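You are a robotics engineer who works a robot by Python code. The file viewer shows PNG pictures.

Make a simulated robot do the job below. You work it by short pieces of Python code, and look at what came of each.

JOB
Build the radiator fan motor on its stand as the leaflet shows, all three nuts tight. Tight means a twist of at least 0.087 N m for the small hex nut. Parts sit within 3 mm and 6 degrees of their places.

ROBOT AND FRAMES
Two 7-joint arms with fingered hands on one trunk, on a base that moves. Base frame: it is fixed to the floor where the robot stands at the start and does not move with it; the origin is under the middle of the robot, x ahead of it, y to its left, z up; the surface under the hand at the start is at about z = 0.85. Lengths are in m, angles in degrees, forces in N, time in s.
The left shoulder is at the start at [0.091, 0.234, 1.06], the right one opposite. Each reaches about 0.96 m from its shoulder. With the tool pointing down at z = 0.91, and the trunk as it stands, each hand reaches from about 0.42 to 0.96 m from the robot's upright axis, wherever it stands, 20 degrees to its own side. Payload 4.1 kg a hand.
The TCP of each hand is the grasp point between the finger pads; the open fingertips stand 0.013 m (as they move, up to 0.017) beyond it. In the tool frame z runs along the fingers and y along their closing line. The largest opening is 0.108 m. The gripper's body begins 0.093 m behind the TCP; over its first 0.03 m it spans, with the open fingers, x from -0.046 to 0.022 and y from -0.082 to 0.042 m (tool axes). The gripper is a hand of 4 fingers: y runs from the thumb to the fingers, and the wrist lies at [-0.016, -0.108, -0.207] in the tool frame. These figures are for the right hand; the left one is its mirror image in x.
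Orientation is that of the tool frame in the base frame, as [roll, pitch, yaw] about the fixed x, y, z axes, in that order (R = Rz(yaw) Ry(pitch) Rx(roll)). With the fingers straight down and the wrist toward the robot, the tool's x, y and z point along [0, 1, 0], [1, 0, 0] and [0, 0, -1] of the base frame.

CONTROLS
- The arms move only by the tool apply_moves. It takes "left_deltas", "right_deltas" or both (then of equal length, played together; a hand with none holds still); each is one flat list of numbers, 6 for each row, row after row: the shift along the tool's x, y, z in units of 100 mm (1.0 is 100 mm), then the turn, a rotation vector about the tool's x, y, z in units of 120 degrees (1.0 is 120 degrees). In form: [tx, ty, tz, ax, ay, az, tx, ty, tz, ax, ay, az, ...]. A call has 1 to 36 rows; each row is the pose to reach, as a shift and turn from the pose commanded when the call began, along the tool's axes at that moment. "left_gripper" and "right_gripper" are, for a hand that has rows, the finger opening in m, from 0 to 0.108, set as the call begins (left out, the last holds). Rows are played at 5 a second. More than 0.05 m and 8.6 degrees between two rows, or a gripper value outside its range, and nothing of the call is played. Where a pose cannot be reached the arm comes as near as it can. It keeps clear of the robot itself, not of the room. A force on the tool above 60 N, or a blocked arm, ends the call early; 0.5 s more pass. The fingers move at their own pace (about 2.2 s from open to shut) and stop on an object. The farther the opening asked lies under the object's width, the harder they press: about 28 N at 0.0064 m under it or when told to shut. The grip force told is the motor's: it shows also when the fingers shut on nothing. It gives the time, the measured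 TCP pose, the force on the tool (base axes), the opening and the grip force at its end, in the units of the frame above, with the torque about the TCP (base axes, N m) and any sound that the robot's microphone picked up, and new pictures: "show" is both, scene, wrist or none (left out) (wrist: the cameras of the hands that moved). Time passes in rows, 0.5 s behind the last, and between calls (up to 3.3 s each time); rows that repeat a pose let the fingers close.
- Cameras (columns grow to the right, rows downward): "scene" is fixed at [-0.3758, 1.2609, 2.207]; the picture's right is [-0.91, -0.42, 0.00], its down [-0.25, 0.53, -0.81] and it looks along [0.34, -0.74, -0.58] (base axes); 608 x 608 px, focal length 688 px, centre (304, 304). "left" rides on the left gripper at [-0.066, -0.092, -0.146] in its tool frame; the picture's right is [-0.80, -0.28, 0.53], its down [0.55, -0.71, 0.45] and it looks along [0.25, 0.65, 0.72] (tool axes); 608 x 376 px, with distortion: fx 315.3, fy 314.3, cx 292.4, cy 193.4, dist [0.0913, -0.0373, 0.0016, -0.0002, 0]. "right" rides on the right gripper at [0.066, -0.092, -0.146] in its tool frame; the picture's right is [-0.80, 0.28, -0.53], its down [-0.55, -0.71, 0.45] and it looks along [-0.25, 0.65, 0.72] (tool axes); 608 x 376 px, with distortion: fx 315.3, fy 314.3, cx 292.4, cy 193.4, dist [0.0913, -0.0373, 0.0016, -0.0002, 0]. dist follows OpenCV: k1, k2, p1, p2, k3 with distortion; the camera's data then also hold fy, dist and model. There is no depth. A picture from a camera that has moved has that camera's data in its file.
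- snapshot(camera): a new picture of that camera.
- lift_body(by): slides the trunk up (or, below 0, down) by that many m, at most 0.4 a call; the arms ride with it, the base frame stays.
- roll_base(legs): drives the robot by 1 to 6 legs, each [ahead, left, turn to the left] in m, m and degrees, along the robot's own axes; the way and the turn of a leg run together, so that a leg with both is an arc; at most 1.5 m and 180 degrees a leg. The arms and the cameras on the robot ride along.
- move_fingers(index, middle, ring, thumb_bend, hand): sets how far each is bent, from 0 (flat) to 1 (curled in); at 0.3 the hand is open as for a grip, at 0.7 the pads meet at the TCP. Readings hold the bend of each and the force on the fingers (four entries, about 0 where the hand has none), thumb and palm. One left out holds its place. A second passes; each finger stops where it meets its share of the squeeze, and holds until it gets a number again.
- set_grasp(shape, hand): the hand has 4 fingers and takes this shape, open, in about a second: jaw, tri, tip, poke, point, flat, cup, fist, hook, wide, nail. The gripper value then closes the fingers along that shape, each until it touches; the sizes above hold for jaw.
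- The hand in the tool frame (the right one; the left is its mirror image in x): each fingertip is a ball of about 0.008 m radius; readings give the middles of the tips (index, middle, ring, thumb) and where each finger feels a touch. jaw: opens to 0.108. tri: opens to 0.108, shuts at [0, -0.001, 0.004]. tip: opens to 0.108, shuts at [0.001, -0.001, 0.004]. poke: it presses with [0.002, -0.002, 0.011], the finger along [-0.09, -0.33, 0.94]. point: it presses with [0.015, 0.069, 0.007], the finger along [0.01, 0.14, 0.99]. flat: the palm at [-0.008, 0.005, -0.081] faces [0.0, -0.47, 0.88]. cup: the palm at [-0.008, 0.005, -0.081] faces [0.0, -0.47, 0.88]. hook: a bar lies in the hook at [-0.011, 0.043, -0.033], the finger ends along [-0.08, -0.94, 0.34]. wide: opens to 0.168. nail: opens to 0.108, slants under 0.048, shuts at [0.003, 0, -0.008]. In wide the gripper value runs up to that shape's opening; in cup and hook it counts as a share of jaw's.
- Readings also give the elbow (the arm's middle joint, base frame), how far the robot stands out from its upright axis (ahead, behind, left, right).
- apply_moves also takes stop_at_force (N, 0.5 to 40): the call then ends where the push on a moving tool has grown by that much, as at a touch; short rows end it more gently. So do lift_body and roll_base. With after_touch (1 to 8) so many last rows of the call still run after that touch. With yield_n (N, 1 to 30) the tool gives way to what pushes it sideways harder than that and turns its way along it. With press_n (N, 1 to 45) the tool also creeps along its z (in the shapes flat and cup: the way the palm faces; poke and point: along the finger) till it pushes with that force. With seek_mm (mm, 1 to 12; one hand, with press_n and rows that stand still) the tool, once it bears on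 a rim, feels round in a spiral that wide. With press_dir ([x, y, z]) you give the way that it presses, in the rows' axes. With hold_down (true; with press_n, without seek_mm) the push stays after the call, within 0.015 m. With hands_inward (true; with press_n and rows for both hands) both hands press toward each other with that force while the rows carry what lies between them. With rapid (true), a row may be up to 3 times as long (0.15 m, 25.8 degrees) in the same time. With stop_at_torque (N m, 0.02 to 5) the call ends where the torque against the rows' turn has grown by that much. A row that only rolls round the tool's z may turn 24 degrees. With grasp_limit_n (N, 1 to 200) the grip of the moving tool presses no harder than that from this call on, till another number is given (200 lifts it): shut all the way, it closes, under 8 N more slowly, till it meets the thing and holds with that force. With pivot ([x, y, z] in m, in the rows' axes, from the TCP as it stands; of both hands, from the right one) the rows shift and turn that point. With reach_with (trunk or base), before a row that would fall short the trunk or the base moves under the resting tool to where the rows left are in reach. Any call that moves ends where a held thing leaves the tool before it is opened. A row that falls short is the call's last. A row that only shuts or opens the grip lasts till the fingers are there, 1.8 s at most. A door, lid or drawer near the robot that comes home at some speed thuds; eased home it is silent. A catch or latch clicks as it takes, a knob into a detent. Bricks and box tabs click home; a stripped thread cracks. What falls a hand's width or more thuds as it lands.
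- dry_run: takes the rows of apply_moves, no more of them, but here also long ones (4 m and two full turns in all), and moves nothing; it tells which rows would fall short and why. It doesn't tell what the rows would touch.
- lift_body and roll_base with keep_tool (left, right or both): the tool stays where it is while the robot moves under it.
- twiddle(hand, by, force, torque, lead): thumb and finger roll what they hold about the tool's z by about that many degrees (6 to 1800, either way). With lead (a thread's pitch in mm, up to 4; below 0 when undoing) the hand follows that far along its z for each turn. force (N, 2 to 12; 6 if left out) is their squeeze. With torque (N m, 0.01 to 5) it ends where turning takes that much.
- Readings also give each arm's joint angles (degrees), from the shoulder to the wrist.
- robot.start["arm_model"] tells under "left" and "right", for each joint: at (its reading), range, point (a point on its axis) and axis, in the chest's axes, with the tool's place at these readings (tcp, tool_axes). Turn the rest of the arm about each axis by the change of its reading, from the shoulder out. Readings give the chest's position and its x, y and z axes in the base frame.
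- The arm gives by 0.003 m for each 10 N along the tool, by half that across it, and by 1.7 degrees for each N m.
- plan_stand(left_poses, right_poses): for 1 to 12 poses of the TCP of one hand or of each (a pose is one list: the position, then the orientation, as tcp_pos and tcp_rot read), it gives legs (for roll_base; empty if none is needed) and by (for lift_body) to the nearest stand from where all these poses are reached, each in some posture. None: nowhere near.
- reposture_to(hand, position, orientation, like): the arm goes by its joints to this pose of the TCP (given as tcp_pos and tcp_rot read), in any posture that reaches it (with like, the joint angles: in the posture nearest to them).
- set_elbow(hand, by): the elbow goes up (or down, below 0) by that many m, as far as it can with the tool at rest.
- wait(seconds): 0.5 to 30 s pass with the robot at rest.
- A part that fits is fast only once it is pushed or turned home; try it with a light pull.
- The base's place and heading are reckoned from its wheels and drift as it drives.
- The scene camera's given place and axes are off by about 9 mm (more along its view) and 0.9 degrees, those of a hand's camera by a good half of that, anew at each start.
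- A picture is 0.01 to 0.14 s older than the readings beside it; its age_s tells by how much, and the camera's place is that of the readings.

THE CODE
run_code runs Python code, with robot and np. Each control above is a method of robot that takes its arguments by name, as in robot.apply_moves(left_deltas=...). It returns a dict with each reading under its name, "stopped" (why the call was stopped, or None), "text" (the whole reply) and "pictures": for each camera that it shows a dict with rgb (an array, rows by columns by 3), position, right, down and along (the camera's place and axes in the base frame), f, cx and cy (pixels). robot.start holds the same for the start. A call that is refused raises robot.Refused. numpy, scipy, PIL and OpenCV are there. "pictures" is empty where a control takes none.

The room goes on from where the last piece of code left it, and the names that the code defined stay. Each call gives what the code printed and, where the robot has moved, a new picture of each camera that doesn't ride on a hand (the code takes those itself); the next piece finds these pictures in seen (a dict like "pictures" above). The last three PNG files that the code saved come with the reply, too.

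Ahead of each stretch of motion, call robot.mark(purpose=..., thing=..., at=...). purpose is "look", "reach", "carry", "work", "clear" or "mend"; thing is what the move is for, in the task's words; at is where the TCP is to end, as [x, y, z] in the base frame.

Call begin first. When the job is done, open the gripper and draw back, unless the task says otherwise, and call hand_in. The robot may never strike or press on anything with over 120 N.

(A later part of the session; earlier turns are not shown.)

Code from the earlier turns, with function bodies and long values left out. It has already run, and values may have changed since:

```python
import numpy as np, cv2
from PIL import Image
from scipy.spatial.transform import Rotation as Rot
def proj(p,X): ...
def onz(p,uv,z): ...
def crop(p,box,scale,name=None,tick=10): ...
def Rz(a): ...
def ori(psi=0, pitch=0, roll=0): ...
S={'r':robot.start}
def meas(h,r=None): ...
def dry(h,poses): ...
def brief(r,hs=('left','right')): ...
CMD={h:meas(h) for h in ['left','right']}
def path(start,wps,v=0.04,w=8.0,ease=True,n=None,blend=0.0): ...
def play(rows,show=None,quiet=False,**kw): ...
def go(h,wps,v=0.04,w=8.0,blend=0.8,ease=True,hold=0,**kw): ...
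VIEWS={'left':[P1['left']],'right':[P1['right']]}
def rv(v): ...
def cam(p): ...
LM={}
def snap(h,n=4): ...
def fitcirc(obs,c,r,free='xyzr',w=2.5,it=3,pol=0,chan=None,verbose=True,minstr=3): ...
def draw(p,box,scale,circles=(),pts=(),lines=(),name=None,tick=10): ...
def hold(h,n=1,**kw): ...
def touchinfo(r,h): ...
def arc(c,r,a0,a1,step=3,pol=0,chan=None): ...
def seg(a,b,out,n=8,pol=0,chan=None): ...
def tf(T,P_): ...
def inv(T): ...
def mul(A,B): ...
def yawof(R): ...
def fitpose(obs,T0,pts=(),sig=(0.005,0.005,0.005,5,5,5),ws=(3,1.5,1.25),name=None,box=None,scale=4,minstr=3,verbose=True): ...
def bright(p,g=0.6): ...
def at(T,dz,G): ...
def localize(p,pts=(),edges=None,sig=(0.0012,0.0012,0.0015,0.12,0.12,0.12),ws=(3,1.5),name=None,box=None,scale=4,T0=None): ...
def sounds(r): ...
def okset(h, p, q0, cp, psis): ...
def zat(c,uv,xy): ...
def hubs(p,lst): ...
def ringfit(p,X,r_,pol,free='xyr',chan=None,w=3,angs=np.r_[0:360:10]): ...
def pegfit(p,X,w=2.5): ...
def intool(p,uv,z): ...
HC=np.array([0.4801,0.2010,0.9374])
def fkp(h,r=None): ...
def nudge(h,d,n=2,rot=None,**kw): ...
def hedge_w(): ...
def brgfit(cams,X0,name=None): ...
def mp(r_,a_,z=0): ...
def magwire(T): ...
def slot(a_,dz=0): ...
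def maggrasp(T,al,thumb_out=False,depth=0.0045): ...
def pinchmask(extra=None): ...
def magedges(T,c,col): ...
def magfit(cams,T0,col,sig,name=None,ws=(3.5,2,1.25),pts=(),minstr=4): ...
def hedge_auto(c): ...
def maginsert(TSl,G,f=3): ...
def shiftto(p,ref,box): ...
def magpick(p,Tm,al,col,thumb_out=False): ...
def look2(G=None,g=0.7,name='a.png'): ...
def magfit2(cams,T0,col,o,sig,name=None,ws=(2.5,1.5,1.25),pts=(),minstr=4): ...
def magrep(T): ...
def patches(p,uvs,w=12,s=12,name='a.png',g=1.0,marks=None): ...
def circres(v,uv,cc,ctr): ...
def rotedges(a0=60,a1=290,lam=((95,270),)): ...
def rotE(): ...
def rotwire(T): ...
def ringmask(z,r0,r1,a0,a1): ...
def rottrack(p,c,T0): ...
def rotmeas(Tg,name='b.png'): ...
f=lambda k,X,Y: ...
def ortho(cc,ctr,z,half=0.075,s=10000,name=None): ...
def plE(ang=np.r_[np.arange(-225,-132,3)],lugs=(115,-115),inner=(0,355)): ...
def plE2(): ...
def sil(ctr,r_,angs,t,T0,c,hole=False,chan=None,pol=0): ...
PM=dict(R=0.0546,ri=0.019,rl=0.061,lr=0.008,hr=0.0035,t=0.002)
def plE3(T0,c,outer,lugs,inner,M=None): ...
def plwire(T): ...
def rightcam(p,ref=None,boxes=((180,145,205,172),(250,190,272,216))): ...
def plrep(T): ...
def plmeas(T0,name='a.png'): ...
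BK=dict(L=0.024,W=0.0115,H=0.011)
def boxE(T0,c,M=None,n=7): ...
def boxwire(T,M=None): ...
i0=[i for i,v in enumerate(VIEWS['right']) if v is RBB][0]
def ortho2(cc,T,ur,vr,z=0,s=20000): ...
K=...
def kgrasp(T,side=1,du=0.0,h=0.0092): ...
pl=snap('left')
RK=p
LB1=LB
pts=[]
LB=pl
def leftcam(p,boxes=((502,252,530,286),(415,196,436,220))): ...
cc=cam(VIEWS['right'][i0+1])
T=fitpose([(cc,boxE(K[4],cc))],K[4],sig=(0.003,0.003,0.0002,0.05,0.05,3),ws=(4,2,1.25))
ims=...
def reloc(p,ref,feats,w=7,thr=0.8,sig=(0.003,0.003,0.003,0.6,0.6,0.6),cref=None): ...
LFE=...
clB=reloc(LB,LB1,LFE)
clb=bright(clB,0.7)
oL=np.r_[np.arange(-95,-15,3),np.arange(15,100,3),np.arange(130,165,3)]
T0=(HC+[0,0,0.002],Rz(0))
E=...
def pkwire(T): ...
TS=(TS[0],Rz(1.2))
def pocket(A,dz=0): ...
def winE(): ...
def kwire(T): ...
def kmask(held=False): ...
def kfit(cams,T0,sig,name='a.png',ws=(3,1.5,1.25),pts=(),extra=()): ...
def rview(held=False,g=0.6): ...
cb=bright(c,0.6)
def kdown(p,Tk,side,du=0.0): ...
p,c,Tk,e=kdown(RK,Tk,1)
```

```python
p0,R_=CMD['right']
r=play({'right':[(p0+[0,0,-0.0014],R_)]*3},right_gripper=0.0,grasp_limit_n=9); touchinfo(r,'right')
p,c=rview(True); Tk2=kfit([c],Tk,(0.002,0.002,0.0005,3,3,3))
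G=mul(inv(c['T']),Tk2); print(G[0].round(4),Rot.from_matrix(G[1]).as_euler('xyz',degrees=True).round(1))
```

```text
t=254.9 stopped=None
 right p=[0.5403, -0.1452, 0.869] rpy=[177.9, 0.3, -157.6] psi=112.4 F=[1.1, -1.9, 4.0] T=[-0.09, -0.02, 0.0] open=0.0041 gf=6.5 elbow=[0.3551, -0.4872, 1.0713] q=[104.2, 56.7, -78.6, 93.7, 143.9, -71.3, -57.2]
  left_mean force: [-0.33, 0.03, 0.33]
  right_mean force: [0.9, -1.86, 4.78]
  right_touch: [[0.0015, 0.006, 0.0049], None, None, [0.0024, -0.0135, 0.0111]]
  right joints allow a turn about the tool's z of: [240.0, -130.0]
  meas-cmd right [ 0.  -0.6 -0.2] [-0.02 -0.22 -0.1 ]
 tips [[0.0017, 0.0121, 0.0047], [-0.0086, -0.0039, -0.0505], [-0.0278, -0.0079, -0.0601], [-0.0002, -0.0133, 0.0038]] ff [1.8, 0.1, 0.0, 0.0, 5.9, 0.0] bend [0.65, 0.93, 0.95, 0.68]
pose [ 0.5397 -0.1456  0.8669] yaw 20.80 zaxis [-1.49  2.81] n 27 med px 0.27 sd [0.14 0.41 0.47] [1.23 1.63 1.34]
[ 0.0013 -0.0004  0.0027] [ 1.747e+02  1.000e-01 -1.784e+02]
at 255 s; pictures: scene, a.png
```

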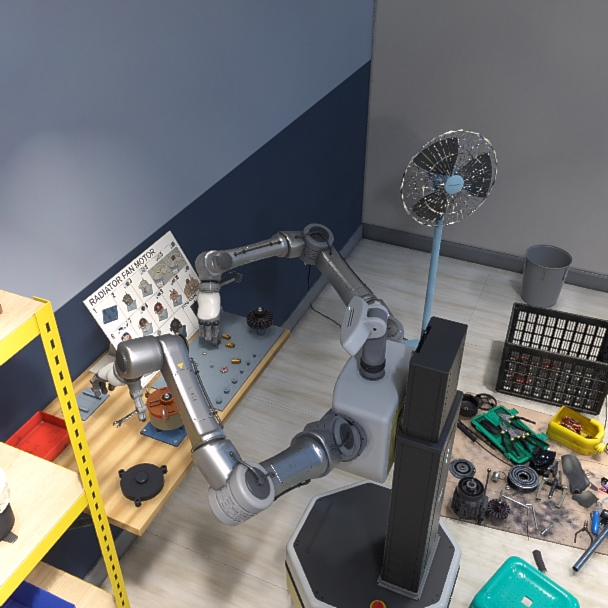

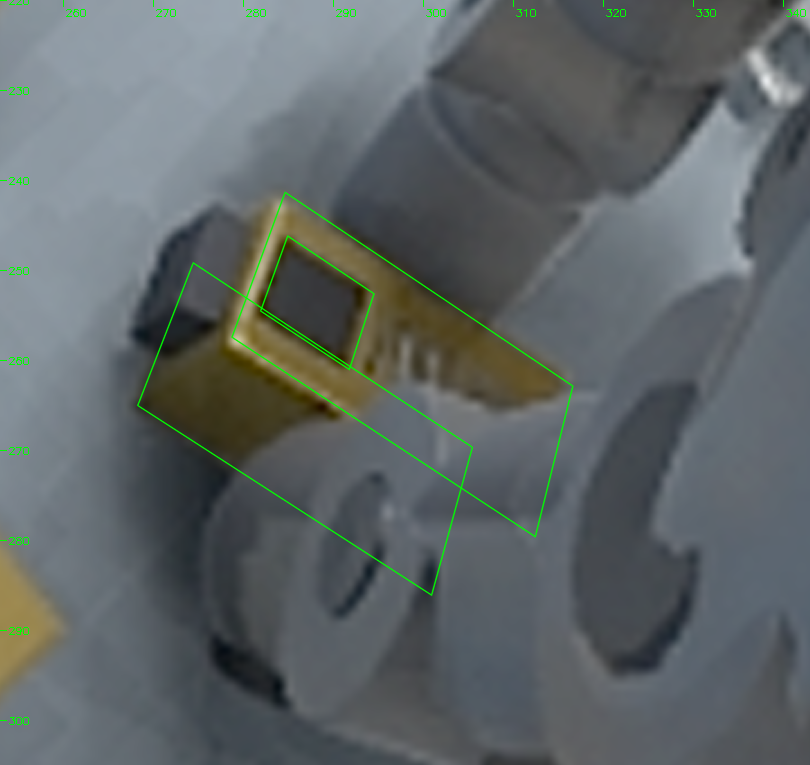

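```python
TSl=pocket(-45)
robot.mark(purpose='carry',thing='carbon brush',at=at(TSl,0.003,G)[0].tolist())
p0,R_=CMD['right']
r=play({'right':[(p0+[0,0,d],R_) for d in (0.0012,0.003,0.007,0.012)]}); touchinfo(r,'right')
p,c=rview(True); Tk2=kfit([c],mul(c['T'],G),(0.001,0.001,0.0007,4,4,4))
G=mul(inv(c['T']),Tk2); print(G[0].round(4),Rot.from_matrix(G[1]).as_euler('xyz',degrees=True).round(1))
```

```text
t=256.2 stopped=None
 right p=[0.5411, -0.1443, 0.8806] rpy=[177.7, 0.4, -157.5] psi=112.5 F=[-0.8, -0.3, -0.3] T=[0.02, -0.03, -0.02] open=0.0076 gf=9.1 elbow=[0.3513, -0.4865, 1.0716] q=[104.6, 56.7, -77.8, 93.1, 144.3, -72.3, -56.8]
  right_touch: [[0.0015, 0.0062, 0.0042], None, None, [0.0009, -0.0063, 0.0029]]
  right joints allow a turn about the tool's z of: [240.0, -120.0]
  meas-cmd right [ 0.8  0.3 -0.6] [ 0.21 -0.24  0.  ]
 tips [[0.001, 0.011, 0.0037], [-0.0085, -0.0033, -0.0613], [-0.0269, -0.006, -0.0696], [0.0002, -0.0122, 0.0023]] ff [8.1, 0.0, 0.0, 0.0, 8.1, 0.0] bend [0.67, 1.0, 1.0, 0.68]
pose [ 0.5399 -0.1436  0.8783] yaw 20.39 zaxis [-4.31  4.84] n 23 med px 0.20 sd [0.14 0.5  0.61] [1.63 1.74 1.49]
[0.0012 0.0009 0.0025] [ 171.6    2.1 -178. ]
at 256 s; pictures: scene, a.png
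```

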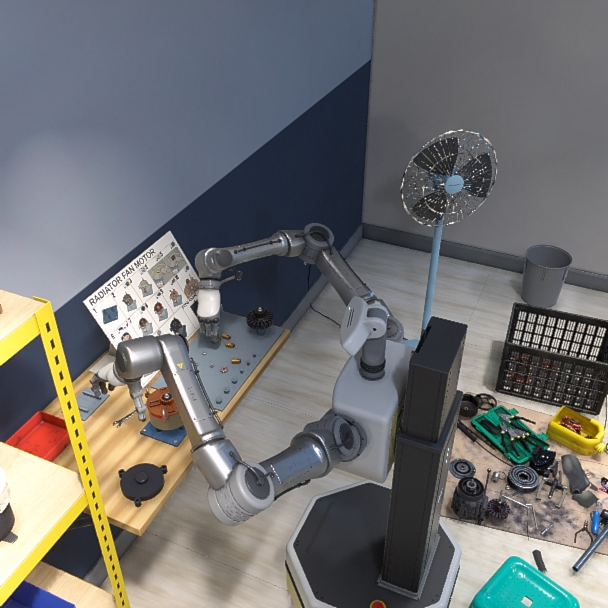

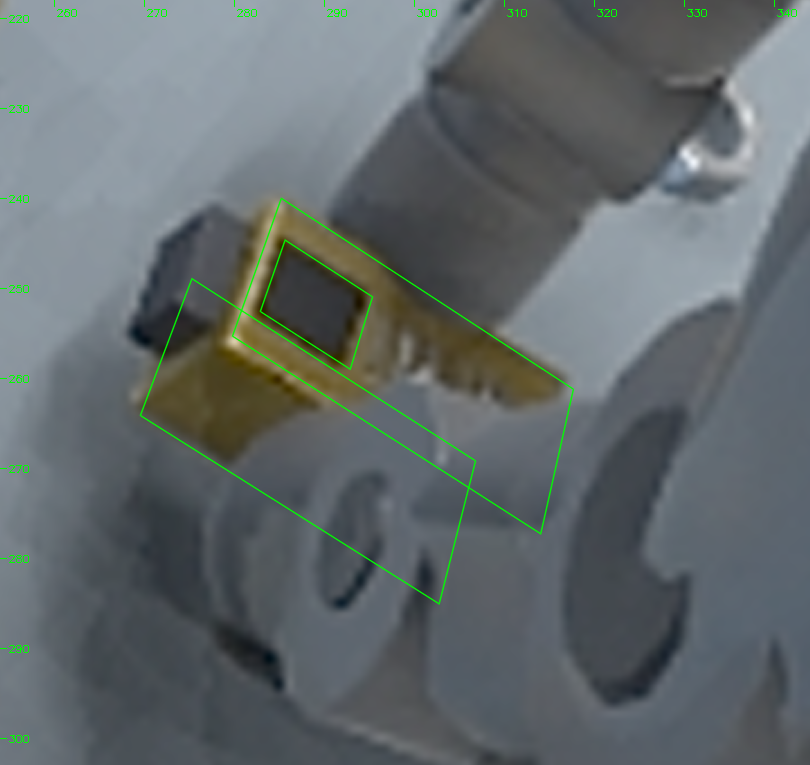

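```python
pA=p
def trunk(by,keep=None):
    r=robot.lift_body(by=by,**({'keep_tool':keep} if keep else {})); S['r']=r; brief(r,['left','right'])
    for h in ('left','right'):
        if keep not in (h,'both'): CMD[h]=(CMD[h][0]+[0,0,by],CMD[h][1])
        print(h,((meas(h)[0]-CMD[h][0])*1000).round(1))
    return r
r=trunk(0.015,'left'); touchinfo(r,'right')
p,c=rview(True); print(shiftto(p,pA,(280,241,298,260)))
Image.fromarray(np.hstack([crop(bright(q,0.6),(255,220,335,300),10) for q in (pA,p)])).save('a.png')
```

```text
t=257.2 stopped=None
 left p=[0.4653, 0.3657, 1.0872] rpy=[-180.0, -0.1, 73.6] psi=-16.4 F=[0.2, 0.1, -0.3] T=[0.02, -0.01, 0.0] open=0.1172 gf=0.0 elbow=[0.0844, 0.5007, 1.1112] q=[146.4, 102.0, -105.8, 106.3, 113.7, -82.6, 17.7]
 right p=[0.5403, -0.1438, 0.8943] rpy=[177.7, 0.3, -157.5] psi=112.5 F=[0.3, -0.1, 0.4] T=[0.0, 0.0, 0.02] open=0.009 gf=9.2 elbow=[0.3541, -0.4865, 1.0855] q=[104.0, 56.8, -77.0, 93.3, 143.7, -72.6, -56.3]
  right_touch: [[0.0013, 0.0055, 0.0042], None, None, [0.0008, -0.0059, 0.0026]]
left [0.3 0.7 2.2]
right [ 0.   0.8 -1.9]
 tips [[0.001, 0.011, 0.0037], [-0.0089, -0.0017, -0.0636], [-0.0283, -0.0039, -0.071], [0.0, -0.0115, 0.003]] ff [8.0, 0.0, 0.0, 0.0, 8.1, 0.0] bend [0.67, 1.0, 1.0, 0.68]
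(array([0.14113808, 0.00702095], dtype=float32), 0.969299852848053)
at 257 s; pictures: scene, a.png
```

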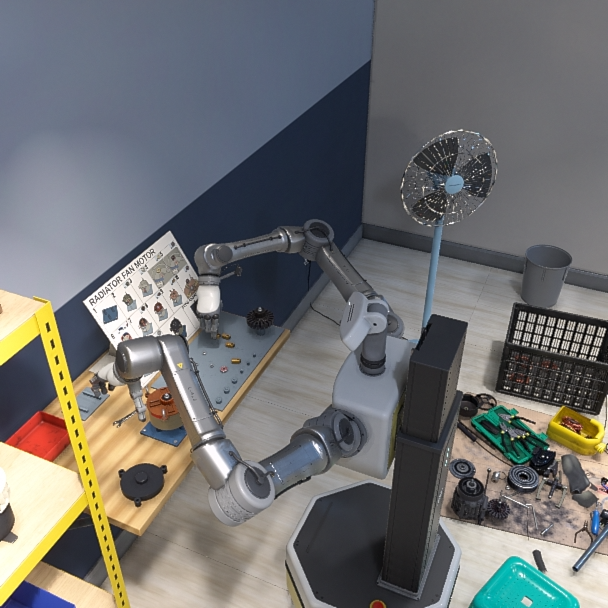

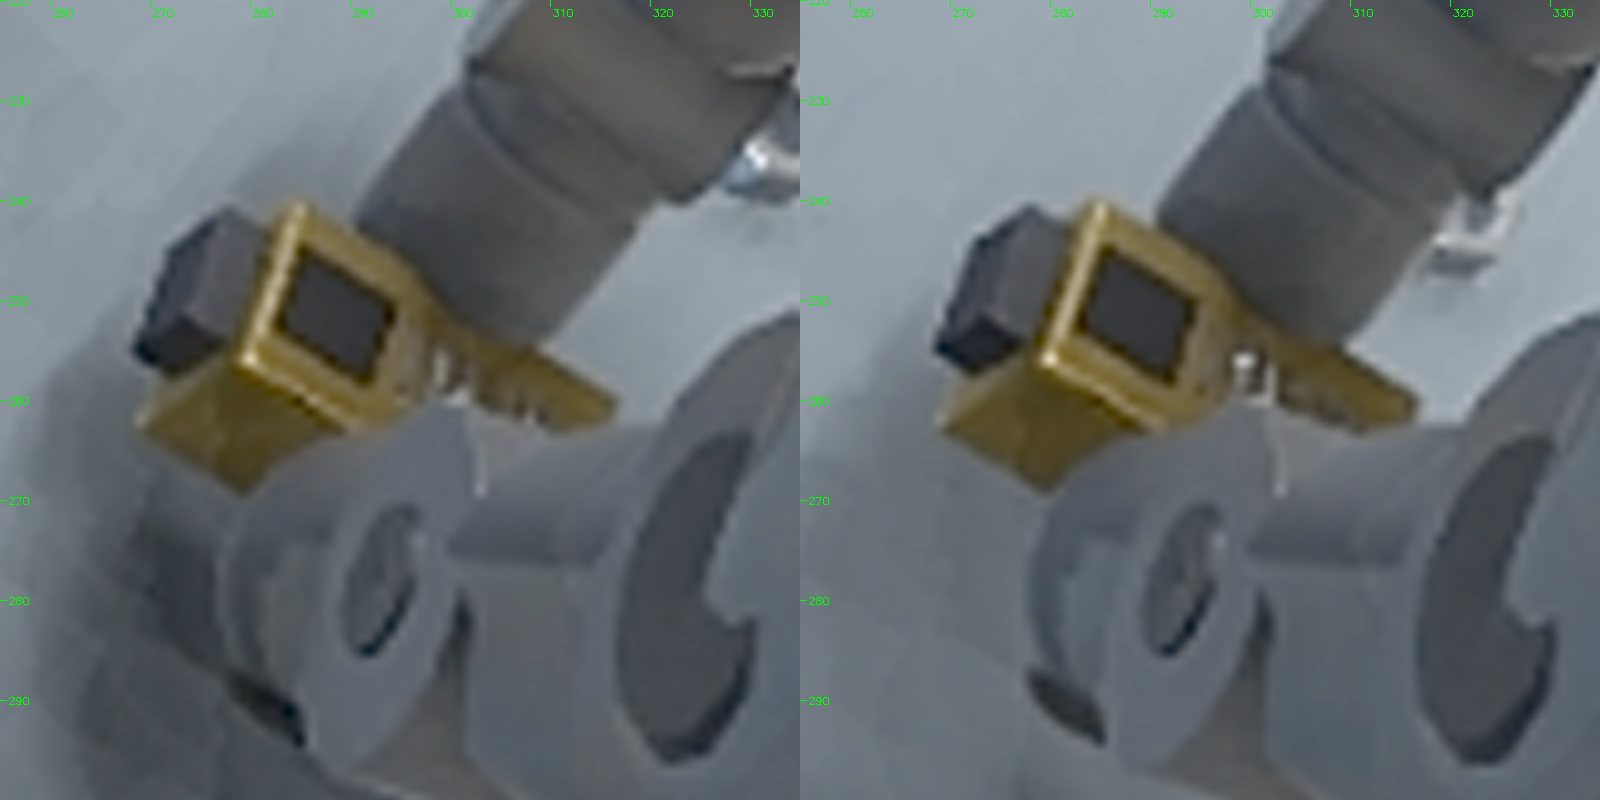

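```python
L_,W_,H_=BK['L']/2,BK['W']/2,BK['H']
pts=[(c,np.array(X),uv) for X,uv in (((-L_,W_,0),(285,239.5)),((-L_,-W_,0),(279.2,255.8)),((-L_,-W_,-H_),(268.4,262.1)),((L_,W_,0),(317.3,260.3)))]
T0=mul(c['T'],(np.array([0.001,-0.0002,0.0012]),Rot.from_euler('xyz',[176,0,-179],degrees=True).as_matrix()))
Tk2=kfit([c],T0,(0.0007,0.0005,0.0007,3,3,3),pts=pts,ws=(1.5,1.25))
G=mul(inv(c['T']),Tk2); print(G[0].round(4),Rot.from_matrix(G[1]).as_euler('xyz',degrees=True).round(1))
r=trunk(0.125,'left')
def kcarry(TSl,G,via,dz=0.009):
    Ph,Rh=at(TSl,dz,G); print(Ph.round(4),yawof(Rh)-90)
    wps=via+[(Ph+[0,-0.004,0.034],Rh),(Ph+[0,0,0.022],Rh),(Ph+[0,0,0.009],Rh)]
    ps=path(CMD['right'],wps,0.035,8.2,blend=0.6)+[(Ph+[0,0,0.003],Rh),(Ph,Rh)]
    t=dry('right',ps+[(Ph-[0,0,dz],Rh)]); print(len(ps),t[:200]); assert t.startswith('every row')
    r=play({'right':ps}); touchinfo(r,'right'); return r
r=kcarry(TSl,G,[(np.array([0.52,0.05,1.01]),ori(68))])
def kview(G,name='a.png'):
    p,c=rview(True); pl=snap('left'); cl=bright(leftcam(pl),0.6); T=mul(c['T'],G)
    Image.fromarray(np.hstack([draw(c,(190,170,380,350),5,lines=kwire(T)+pkwire(TS)+plwire(TS)),draw(cl,(418,70,608,250),5,lines=kwire(T))])).save(name); return p,c,pl,cl
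p,c,pl,cl=kview(G)
```

```text
pose [ 0.5384 -0.1448  0.8926] yaw 21.87 zaxis [0.64 0.98] n 34 med px 0.40 sd [0.1  0.35 0.43] [0.89 0.93 0.57]
[0.0019 0.0003 0.0017] [ 177.1   -1.2 -179.4]
t=259.8 stopped=None
 left p=[0.4656, 0.3655, 1.087] rpy=[-180.0, 0.0, 73.6] psi=-16.4 F=[0.6, -0.2, 0.2] T=[-0.01, -0.02, 0.02] open=0.1172 gf=0.0 elbow=[0.058, 0.522, 1.1864] q=[140.0, 110.9, -113.3, 122.3, 104.3, -69.4, 21.2]
 right p=[0.5413, -0.1445, 1.0194] rpy=[177.7, 0.3, -157.5] psi=112.5 F=[-0.4, -0.3, -0.4] T=[0.03, -0.03, 0.0] open=0.009 gf=9.5 elbow=[0.3565, -0.4879, 1.2103] q=[104.0, 56.8, -77.0, 93.3, 143.7, -72.6, -56.3]
  right_touch: [[0.0009, 0.0057, 0.004], None, None, [0.0007, -0.006, 0.0033]]
left [0.6 0.5 2. ]
right [ 1.   0.1 -1.8]
[0.5046 0.1759 0.9611] 46.7405256894759
13 every row is in reach
right fingertips at the last pose, as now bent (base frame): [[0.512, 0.185, 0.949], [0.508, 0.167, 1.016], [0.52, 0.152, 1.023], [0.497, 0.169, 0.948]]
t=263.5 stopped=None
 right p=[0.5069, 0.1763, 0.9602] rpy=[177.1, 1.2, 136.6] psi=46.7 F=[0.5, 0.3, -0.2] T=[0.01, -0.02, 0.01] open=0.009 gf=9.0 elbow=[0.4227, -0.2624, 1.1556] q=[103.3, 20.0, -76.6, 102.8, 65.4, -64.7, 66.4]
  right_touch: [[0.001, 0.0063, 0.0041], None, None, [0.0011, -0.0055, 0.0033]]
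  right joints allow a turn about the tool's z of: [100.0, -110.0]
  meas-cmd right [ 2.3  0.4 -0.9] [ 0.03  0.07 -0.14]
 tips [[0.001, 0.011, 0.0037], [-0.0089, -0.0017, -0.0636], [-0.0283, -0.0039, -0.071], [0.0002, -0.0125, 0.0032]] ff [7.9, 0.1, 0.1, 0.0, 7.8, 0.0] bend [0.67, 1.0, 1.0, 0.67]
left shift [0.17 0.2 ] [0.97, 0.98]
at 264 s; pictures: scene, a.png
```

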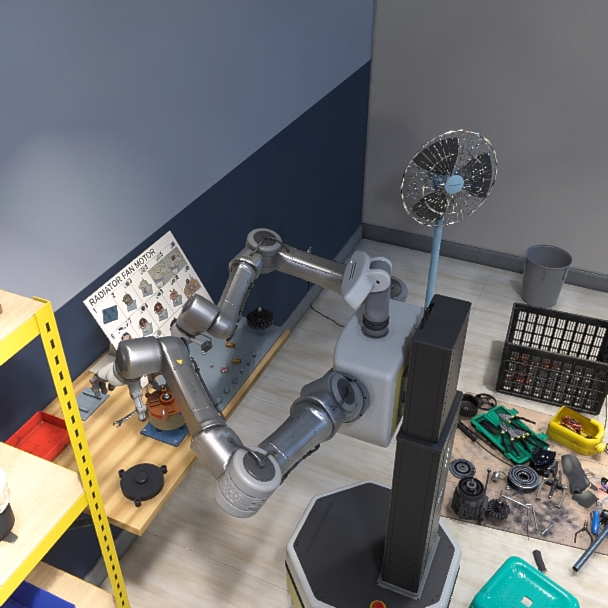

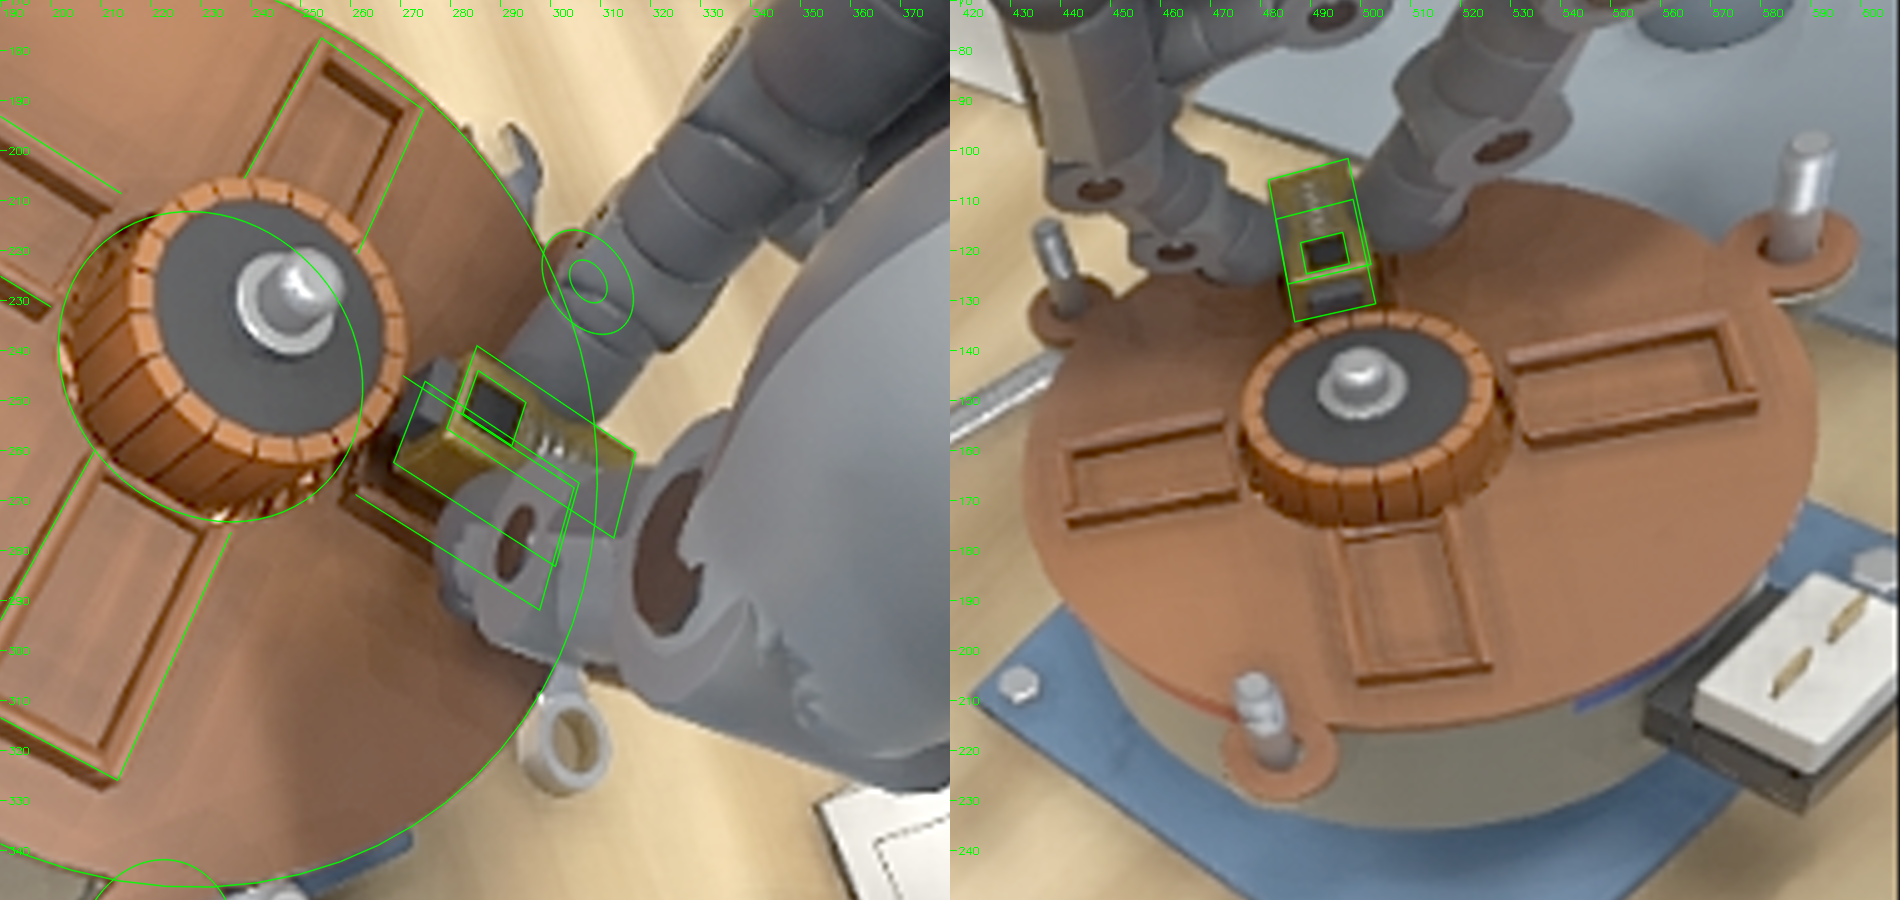

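```python
clB=bright(cam(LB),0.7)
CM=fitcirc([(clB,np.arange(0,360,6)),(c,np.arange(0,360,6))],np.r_[TS[0][:2],0.954],0.0143,'xyz',chan=(1,0,-1))[:3]; print((CM-TS[0])*1000)
CMl=fitcirc([(clB,np.arange(0,360,6))],np.r_[TS[0][:2],0.9540],0.0143,'xy',chan=(1,0,-1))[:3]
def plate_world_edges(c,skip=()):
    T=TS; out=[]
    E=[sil((0,0,0),PM['R'],np.r_[np.arange(-102,-12,3),np.arange(12,102,3),np.arange(128,165,3),np.arange(195,232,3)],PM['t'],T,c,chan=(-1,1,0))]
    for e in E: out.append(dict(e,P=tf(T,e['P']),T=e['T']@T[1].T,O=e['O']@T[1].T))
    out.append(arc(CMl,0.0143,0,355,5,chan=(1,0,-1)))
    m=c.get('emask')
    for e in out:
        u=np.clip(proj(c,e['P']).round().astype(int),0,[607,375]); ok=cv2.erode(m,np.ones((9,9),np.uint8))[u[:,1],u[:,0]]>0
        for k in 'PTO': e[k]=e[k][ok]
    return [e for e in out if len(e['P'])]
def kalign(p,c,cl,G,TSl,useleft=True,lmask=None,pts=()):
    pb=bright(p,0.6); pb.pop('Tfit',None)
    c2=localize(pb,edges=plate_world_edges(c),sig=(0.0015,0.0015,0.001,0.15,0.15,0.15),ws=(3,1.5,1.25)); p['Tfit']=pb['Tfit']; c2['emask']=c['emask']
    if lmask is not None: cl['emask']=lmask
    T=kfit([c2,cl] if useleft else [c2],mul(c2['T'],G),(0.0007,0.0007,0.0007,2,2,2),ws=(2,1.5,1.25),extra=pkwire(TS),pts=pts)
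    Q=mul(inv(TSl),T); b=tf(Q,np.array([0,0,-BK['H']]))[0]+[0,0,BK['H']]
    print('bottom in pocket frame',(b*1000).round(2),'rpy',Rot.from_matrix(Q[1]).as_euler('xyz',degrees=True).round(1))
    return c2,T,mul(inv(c2['T']),T)
c2,Tk3,G2=kalign(p,c,cl,G,TSl); print(G2[0].round(4),Rot.from_matrix(G2[1]).as_euler('xyz',degrees=True).round(1))
```

```text
circle [0.4806 0.2006 0.9514 0.0143] n [42, 59] med 0.5
[ 0.90610398  0.27746531 12.48877514]
circle [0.48   0.2009 0.954  0.0143] n [38] med 0.33
localize d [-0.   0.2  0.4] [-0.52  0.37 -0.01] res []
pose [0.5051 0.1782 0.9586] yaw -43.45 zaxis [2.77 5.39] n 48 med px 0.25 sd [0.14 0.11 0.16] [1.05 0.93 0.69]
bottom in pocket frame [0.93 0.47 8.23] rpy [-5.8 -1.7  0.4]
[0.0022 0.0005 0.0024] [ 171.9    0.4 -180. ]
at 264 s; pictures: a.png
```

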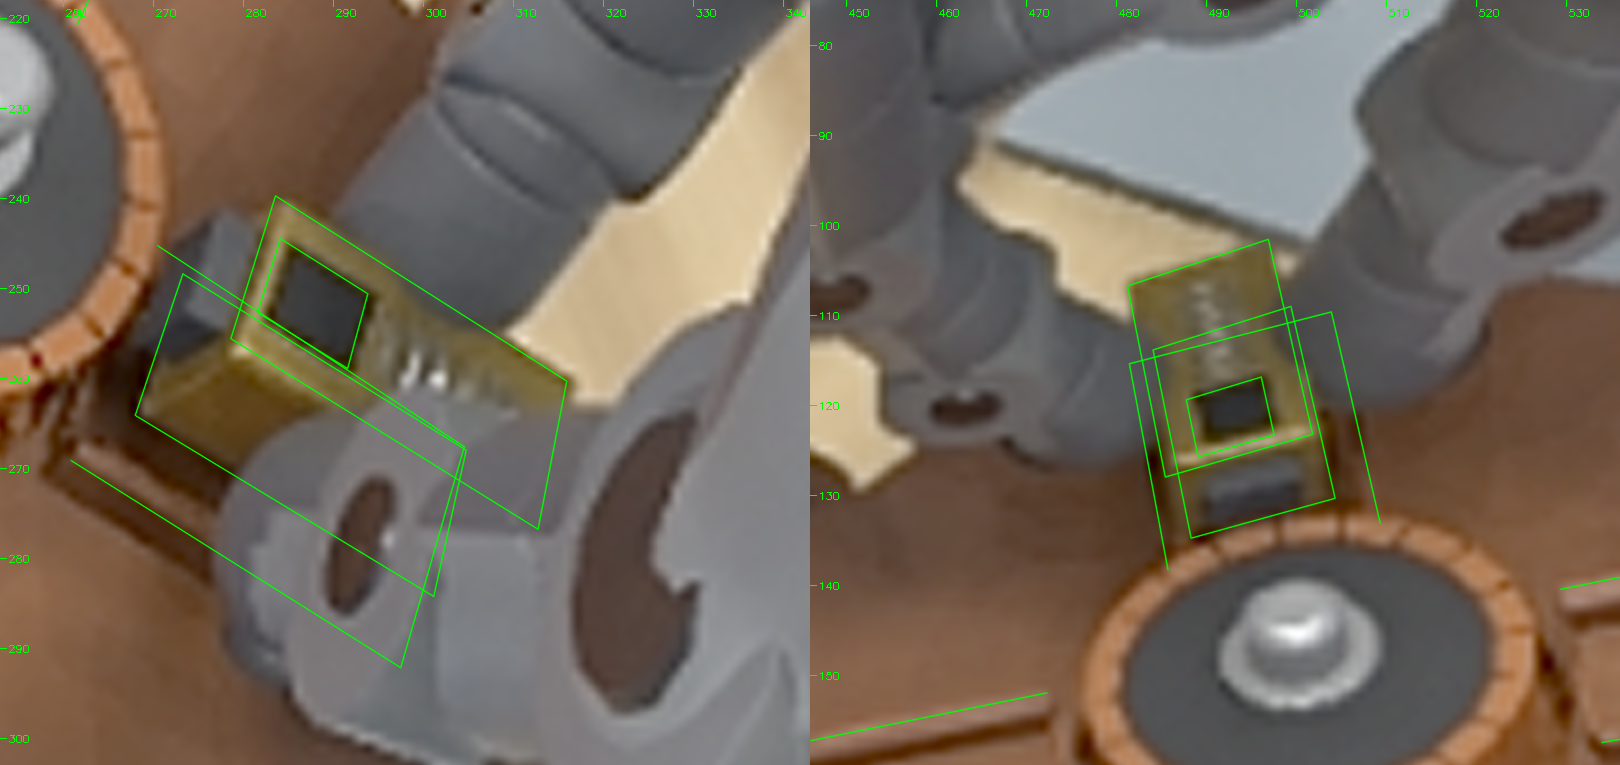

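```python
def plate_world_edges(c,skip=()):
    T=TS; out=[]
    E=[sil((0,0,0),PM['R'],np.r_[np.arange(-102,-12,3),np.arange(12,102,3),np.arange(128,165,3),np.arange(195,232,3)],PM['t'],T,c,chan=(-1,1,0))]
    o=tf(inv(T),c['position'])[0]
    for A in (45,135,-135,-45):
        if A in skip: continue
        R=Rz(A); oo=R.T@o
        for a,b,n in (((0.024,0.0086,0),(0.046,0.0086,0),(0,1,0)),((0.024,-0.0086,0),(0.046,-0.0086,0),(0,-1,0)),((0.0473,-0.007,0),(0.0473,0.007,0),(1,0,0))):
            if (oo-a)@np.array(n)>0.05:
                e=seg(R@np.array(a),R@np.array(b),R@np.array(n,float),6); e['pol']=1; e['chan']=None; E.append(e)
    for e in E: out.append(dict(e,P=tf(T,e['P']),T=e['T']@T[1].T,O=e['O']@T[1].T))
    m=cv2.erode(c['emask'],np.ones((9,9),np.uint8))
    for e in out:
        u=np.clip(proj(c,e['P']).round().astype(int),0,[607,375]); ok=m[u[:,1],u[:,0]]>0
        for k in 'PTO': e[k]=e[k][ok]
    return [e for e in out if len(e['P'])]
p.pop('Tfit',None)
c2,Tk3,G2=kalign(p,c,cl,G,TSl); print(G2[0].round(4),Rot.from_matrix(G2[1]).as_euler('xyz',degrees=True).round(1))
CM=fitcirc([(clB,np.arange(0,360,6)),(c2,np.arange(0,360,6))],np.r_[TS[0][:2],0.953],0.0143,'xyz',chan=(1,0,-1))[:3]; print((CM-TS[0])*1000)
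draw(c2,(130,150,330,376),6,lines=pkwire(TS)+plwire(TS),circles=[tuple(CM)+(0.0143,)],name='b.png');
```

```text
localize d [ 0.   0.  -0.2] [-0.16  0.1   0.08] res []
pose [0.5052 0.1781 0.9581] yaw -43.98 zaxis [1.01 5.46] n 46 med px 0.18 sd [0.14 0.1  0.16] [1.1  0.98 0.68]
bottom in pocket frame [1.38 0.66 7.66] rpy [-4.6 -3.1 -0.2]
[0.0021 0.0005 0.0023] [ 172.7    1.9 -179.4]
circle [0.4805 0.2005 0.9513 0.0143] n [44, 59] med 0.5
[ 0.78355847  0.21285001 12.32726197]
at 264 s; pictures: a.png, b.png
```

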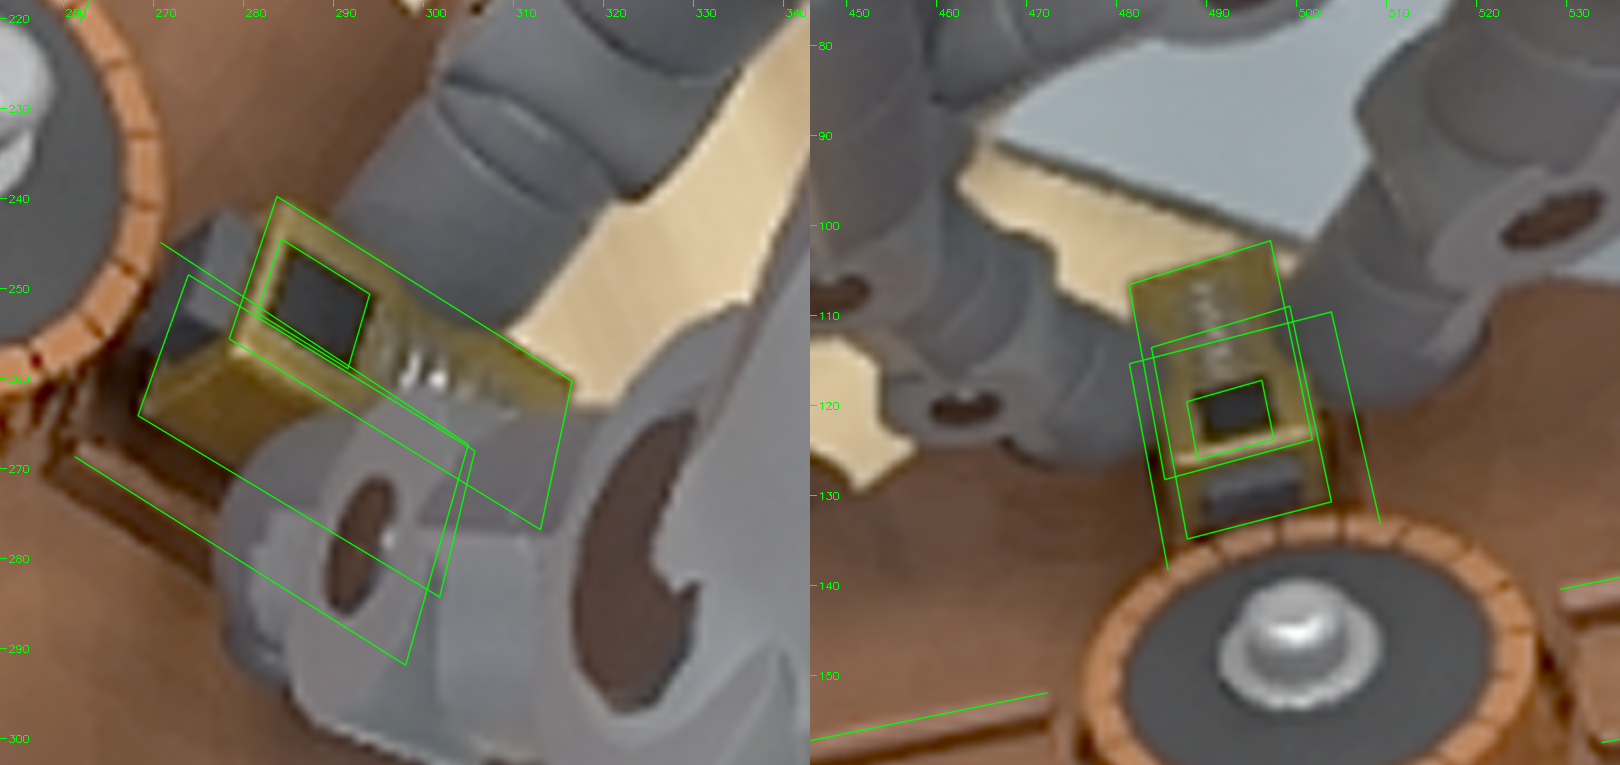

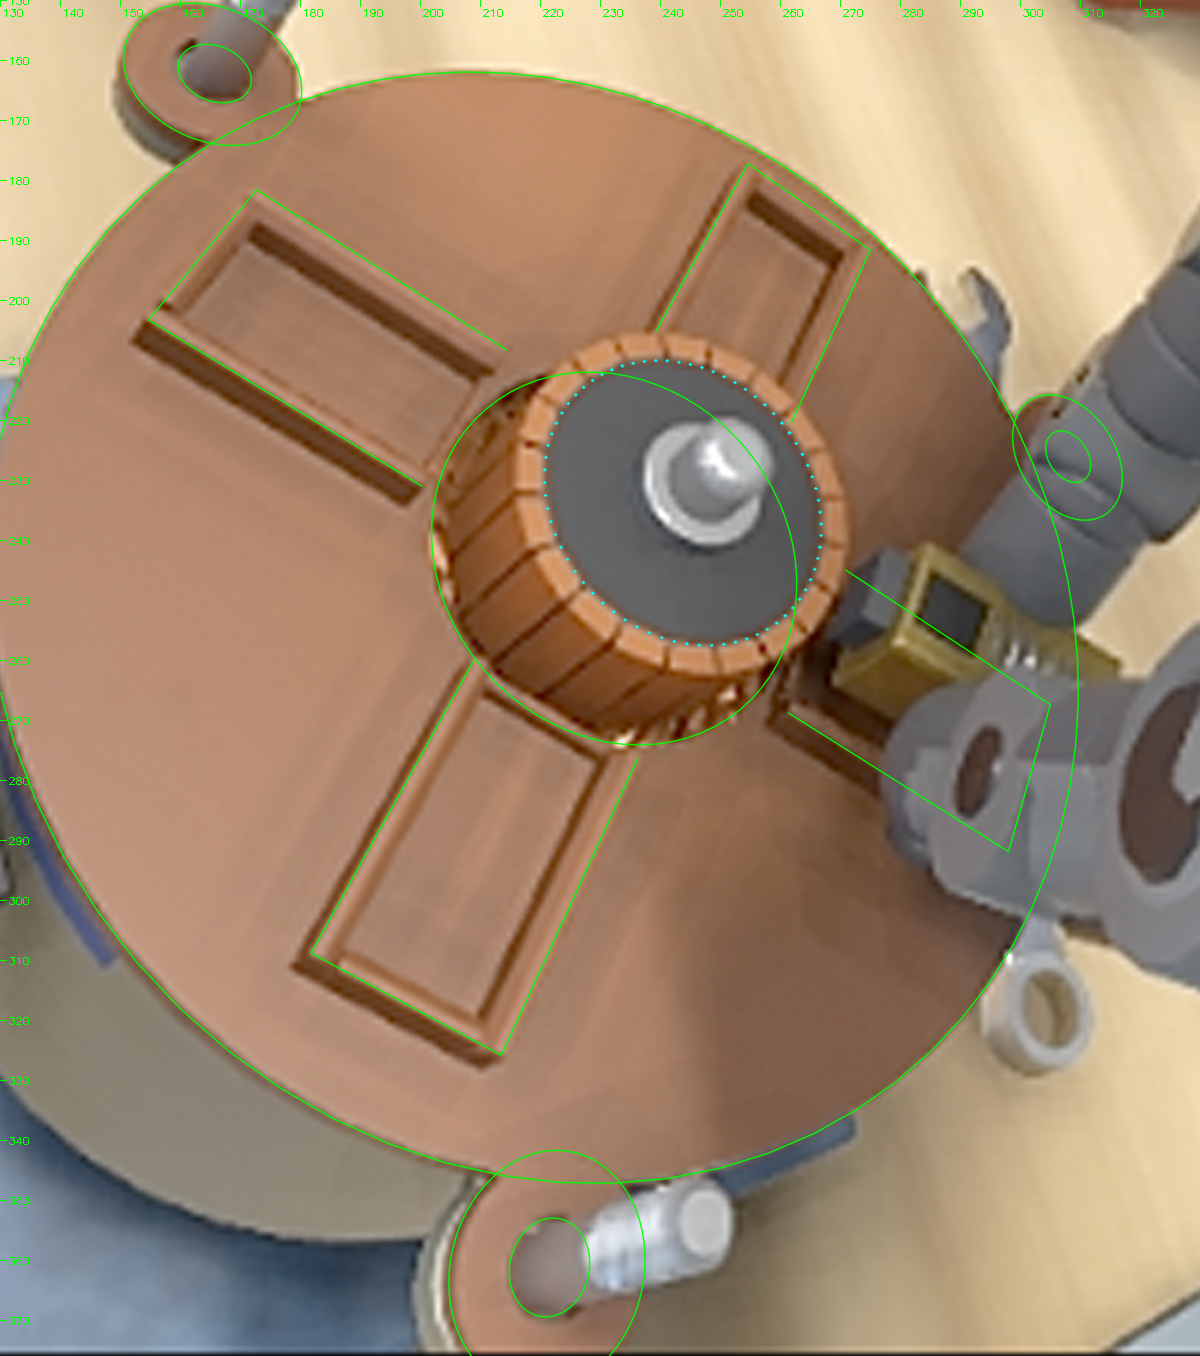

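```python
def kinsert(TSl,T,c2,k=0.85,rollk=0.5,f=3):
    Q=mul(inv(TSl),T); b=tf(Q,np.array([0,0,-BK['H']]))[0]+[0,0,BK['H']]
    rvv=Rot.from_matrix(Q[1]).as_rotvec(); Qc=rv(TSl[1]@(-rvv*np.array([rollk,rollk,0.8])))
    piv=tf(T,np.array([0,0,-BK['H']]))[0]-c2['T'][0]
    p0,R_=CMD['right']; d=-TSl[1]@np.r_[b[:2],0]*k+piv-Qc@piv; f0=fkp('right')
    zs=[0.0005,0.002,0.004,0.006,b[2]-0.0005,b[2]+0.001]; zs=[z for z in zs[:4] if z<zs[4]-0.001]+zs[4:]
    r=play({'right':[(p0+d-[0,0,z],Qc@R_) for z in zs]},stop_at_force=f); touchinfo(r,'right'); sounds(r)
    df=fkp('right')-f0; print('fk in pocket frame',(TSl[1].T@df*1000).round(1),'left to go',round((b[2]+df[2])*1000,1)); return r
r=kinsert(TSl,Tk3,c2)
p,c,pl,cl=kview(G2)
```

```text
CMD reset to measured
t=265.4 stopped=stopped in row 6 (right hand): the force on the tool changed by as much as was asked; the commanded pose now lies on the row's line, as far along as the tool got
 right p=[0.5036, 0.1765, 0.9552] rpy=[174.6, -0.5, 136.5] psi=46.5 F=[-0.8, -0.5, 1.2] T=[0.0, -0.01, 0.01] open=0.0074 gf=9.2 elbow=[0.4246, -0.2751, 1.1409] q=[101.1, 20.9, -76.6, 105.0, 61.3, -63.4, 69.0]
  right_touch: [[0.0003, 0.0061, 0.0035], None, None, [0.001, -0.0065, 0.0031]]
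  right joints allow a turn about the tool's z of: [110.0, -120.0]
  stopped in row 6 (right hand): the force on the tool changed by as much as was asked; the commanded pose now lies on the row's line, as far along as the tool got
  meas-cmd right [0. 0. 0.] [0. 0. 0.]
 tips [[0.0011, 0.0086, 0.0026], [-0.0089, -0.0017, -0.0636], [-0.0283, -0.0039, -0.071], [0.0013, -0.011, 0.0032]] ff [7.4, 0.0, 0.1, 0.0, 7.7, 0.0] bend [0.7, 1.0, 1.0, 0.68]
fk in pocket frame [-0.2 -1.5 -5.3] left to go 2.4
left shift [0.15 0.26] [0.97, 0.98]
at 265 s; pictures: scene, a.png
```

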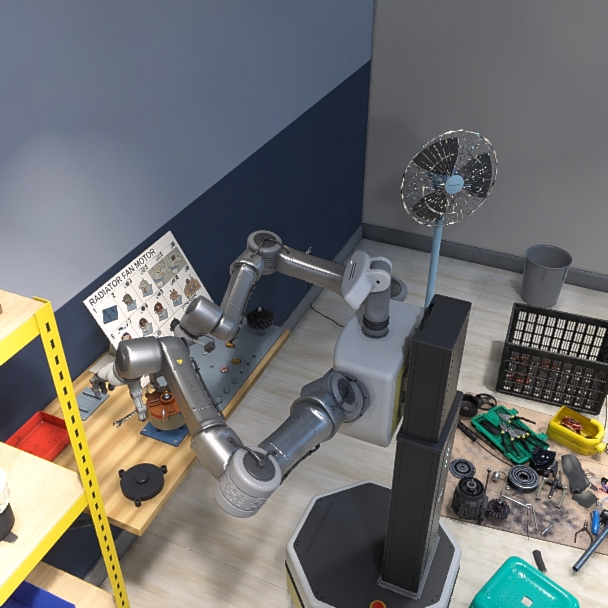

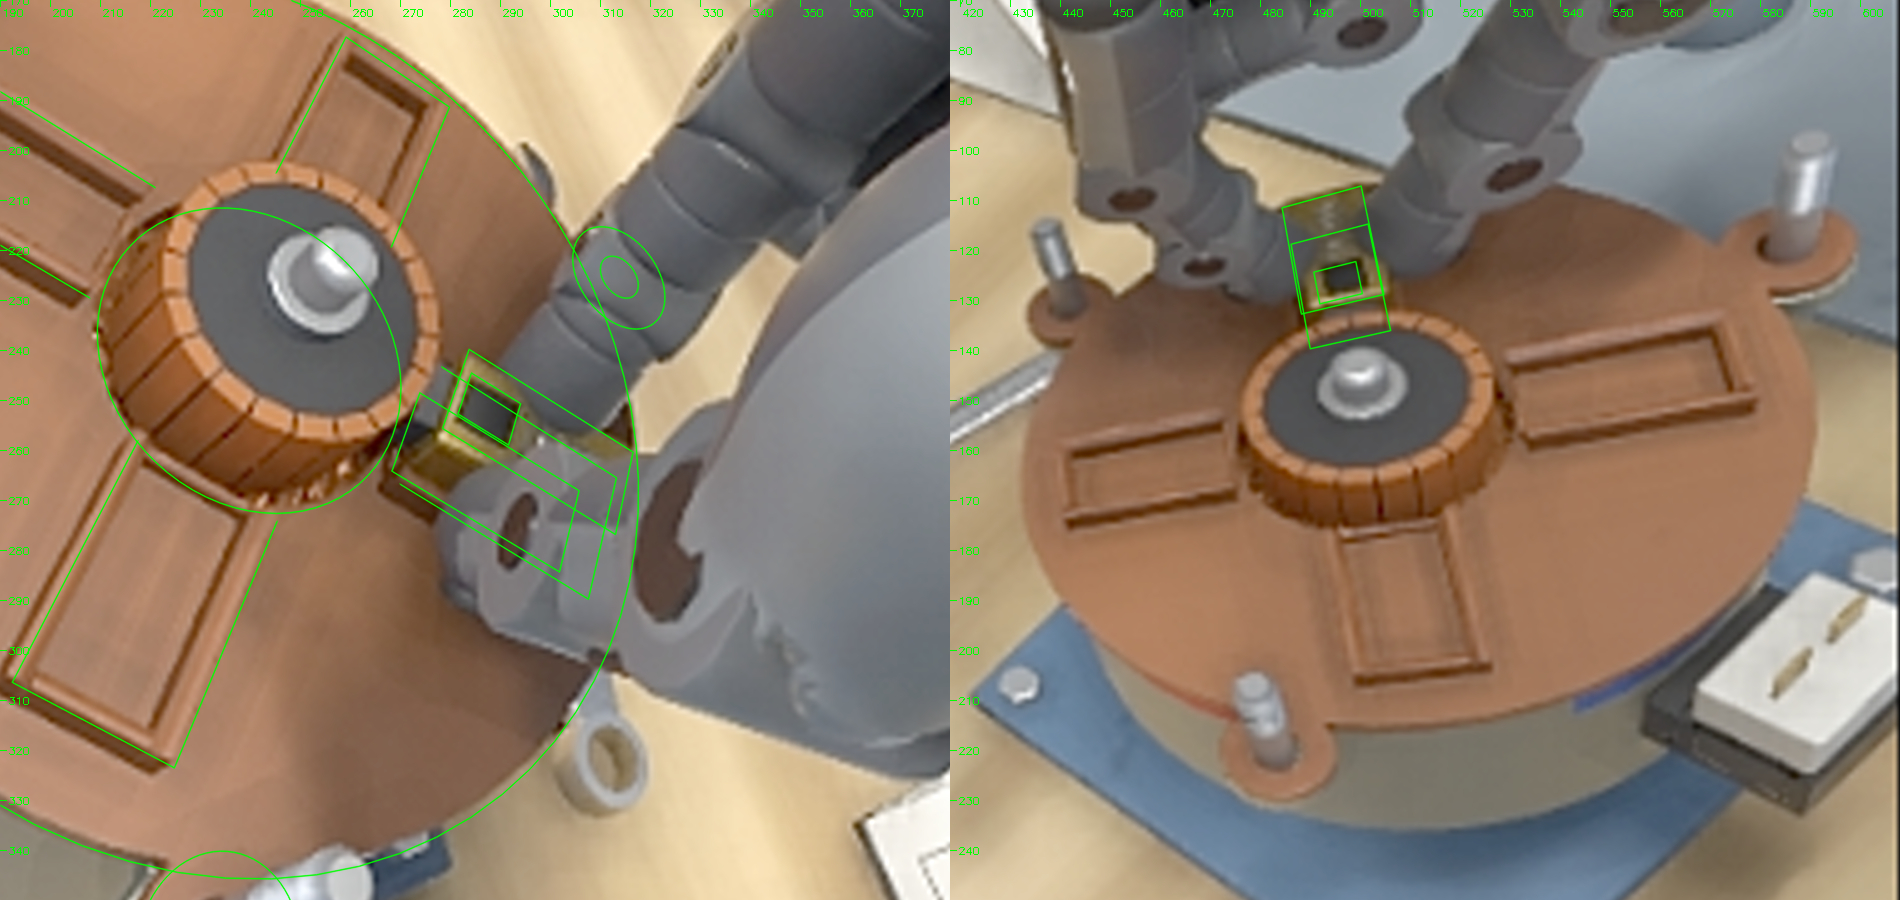

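```python
def kcheck(TSl,name='a.png',lmask=None,useleft=True):
    p,c=rview(False); pl=snap('left'); cl=bright(leftcam(pl),0.6)
    pb=bright(p,0.6); c2=localize(pb,edges=plate_world_edges(c),sig=(0.0015,0.0015,0.001,0.15,0.15,0.15),ws=(3,1.5,1.25)); c2['emask']=c['emask']; p['Tfit']=pb['Tfit']
    if lmask is not None: cl['emask']=lmask
    T=kfit([c2,cl] if useleft else [c2],TSl,(0.0007,0.0007,0.001,4,4,2),ws=(2.5,1.5,1.25),extra=pkwire(TS),name=name)
    Q=mul(inv(TSl),T); print('seat error mm',(Q[0]*1000).round(2),'rpy',Rot.from_matrix(Q[1]).as_euler('xyz',degrees=True).round(1)); return p,c2,pl,cl,T
r=hold('right',1,right_gripper=0.019); sounds(r); touchinfo(r,'right')
m=np.full((376,608),255,np.uint8); m[131:]=0
p,c2,pl,cl,T=kcheck(TSl,lmask=m)
```

```text
t=266.7 stopped=None
 right p=[0.5037, 0.1767, 0.9553] rpy=[174.6, -0.5, 136.5] psi=46.5 F=[0.4, -0.5, 1.4] T=[0.02, 0.01, 0.03] open=0.0206 gf=0.1 elbow=[0.4246, -0.2751, 1.1409] q=[101.1, 20.9, -76.6, 105.0, 61.3, -63.4, 69.0]
  left_mean force: [-0.31, 0.22, 0.1]
  right_mean force: [0.22, 0.25, 0.87]
  right_touch: [None, None, None, [0.0032, -0.0214, 0.0126]]
  right joints allow a turn about the tool's z of: [110.0, -120.0]
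  meas-cmd right [0.1 0.2 0.1] [0. 0. 0.]
 tips [[0.0008, 0.014, 0.0032], [-0.0089, -0.0017, -0.0636], [-0.0283, -0.0039, -0.071], [0.0006, -0.0172, 0.0027]] ff [0.1, 0.0, 0.0, 0.0, 1.3, 0.1] bend [0.66, 1.0, 1.0, 0.63]
left shift [0.18 0.23] [0.97, 0.98]
localize d [ 0.1 -0.7 -0.1] [-0.25  0.14  0.1 ] res []
pose [0.5034 0.1781 0.9521] yaw -39.51 zaxis [ 2.35 -3.93] n 63 med px 0.38 sd [0.12 0.08 0.14] [0.84 0.71 0.57]
seat error mm [-0.52  0.36  1.65] rpy [1.5 4.3 4.3]
at 267 s; pictures: scene, a.png
```

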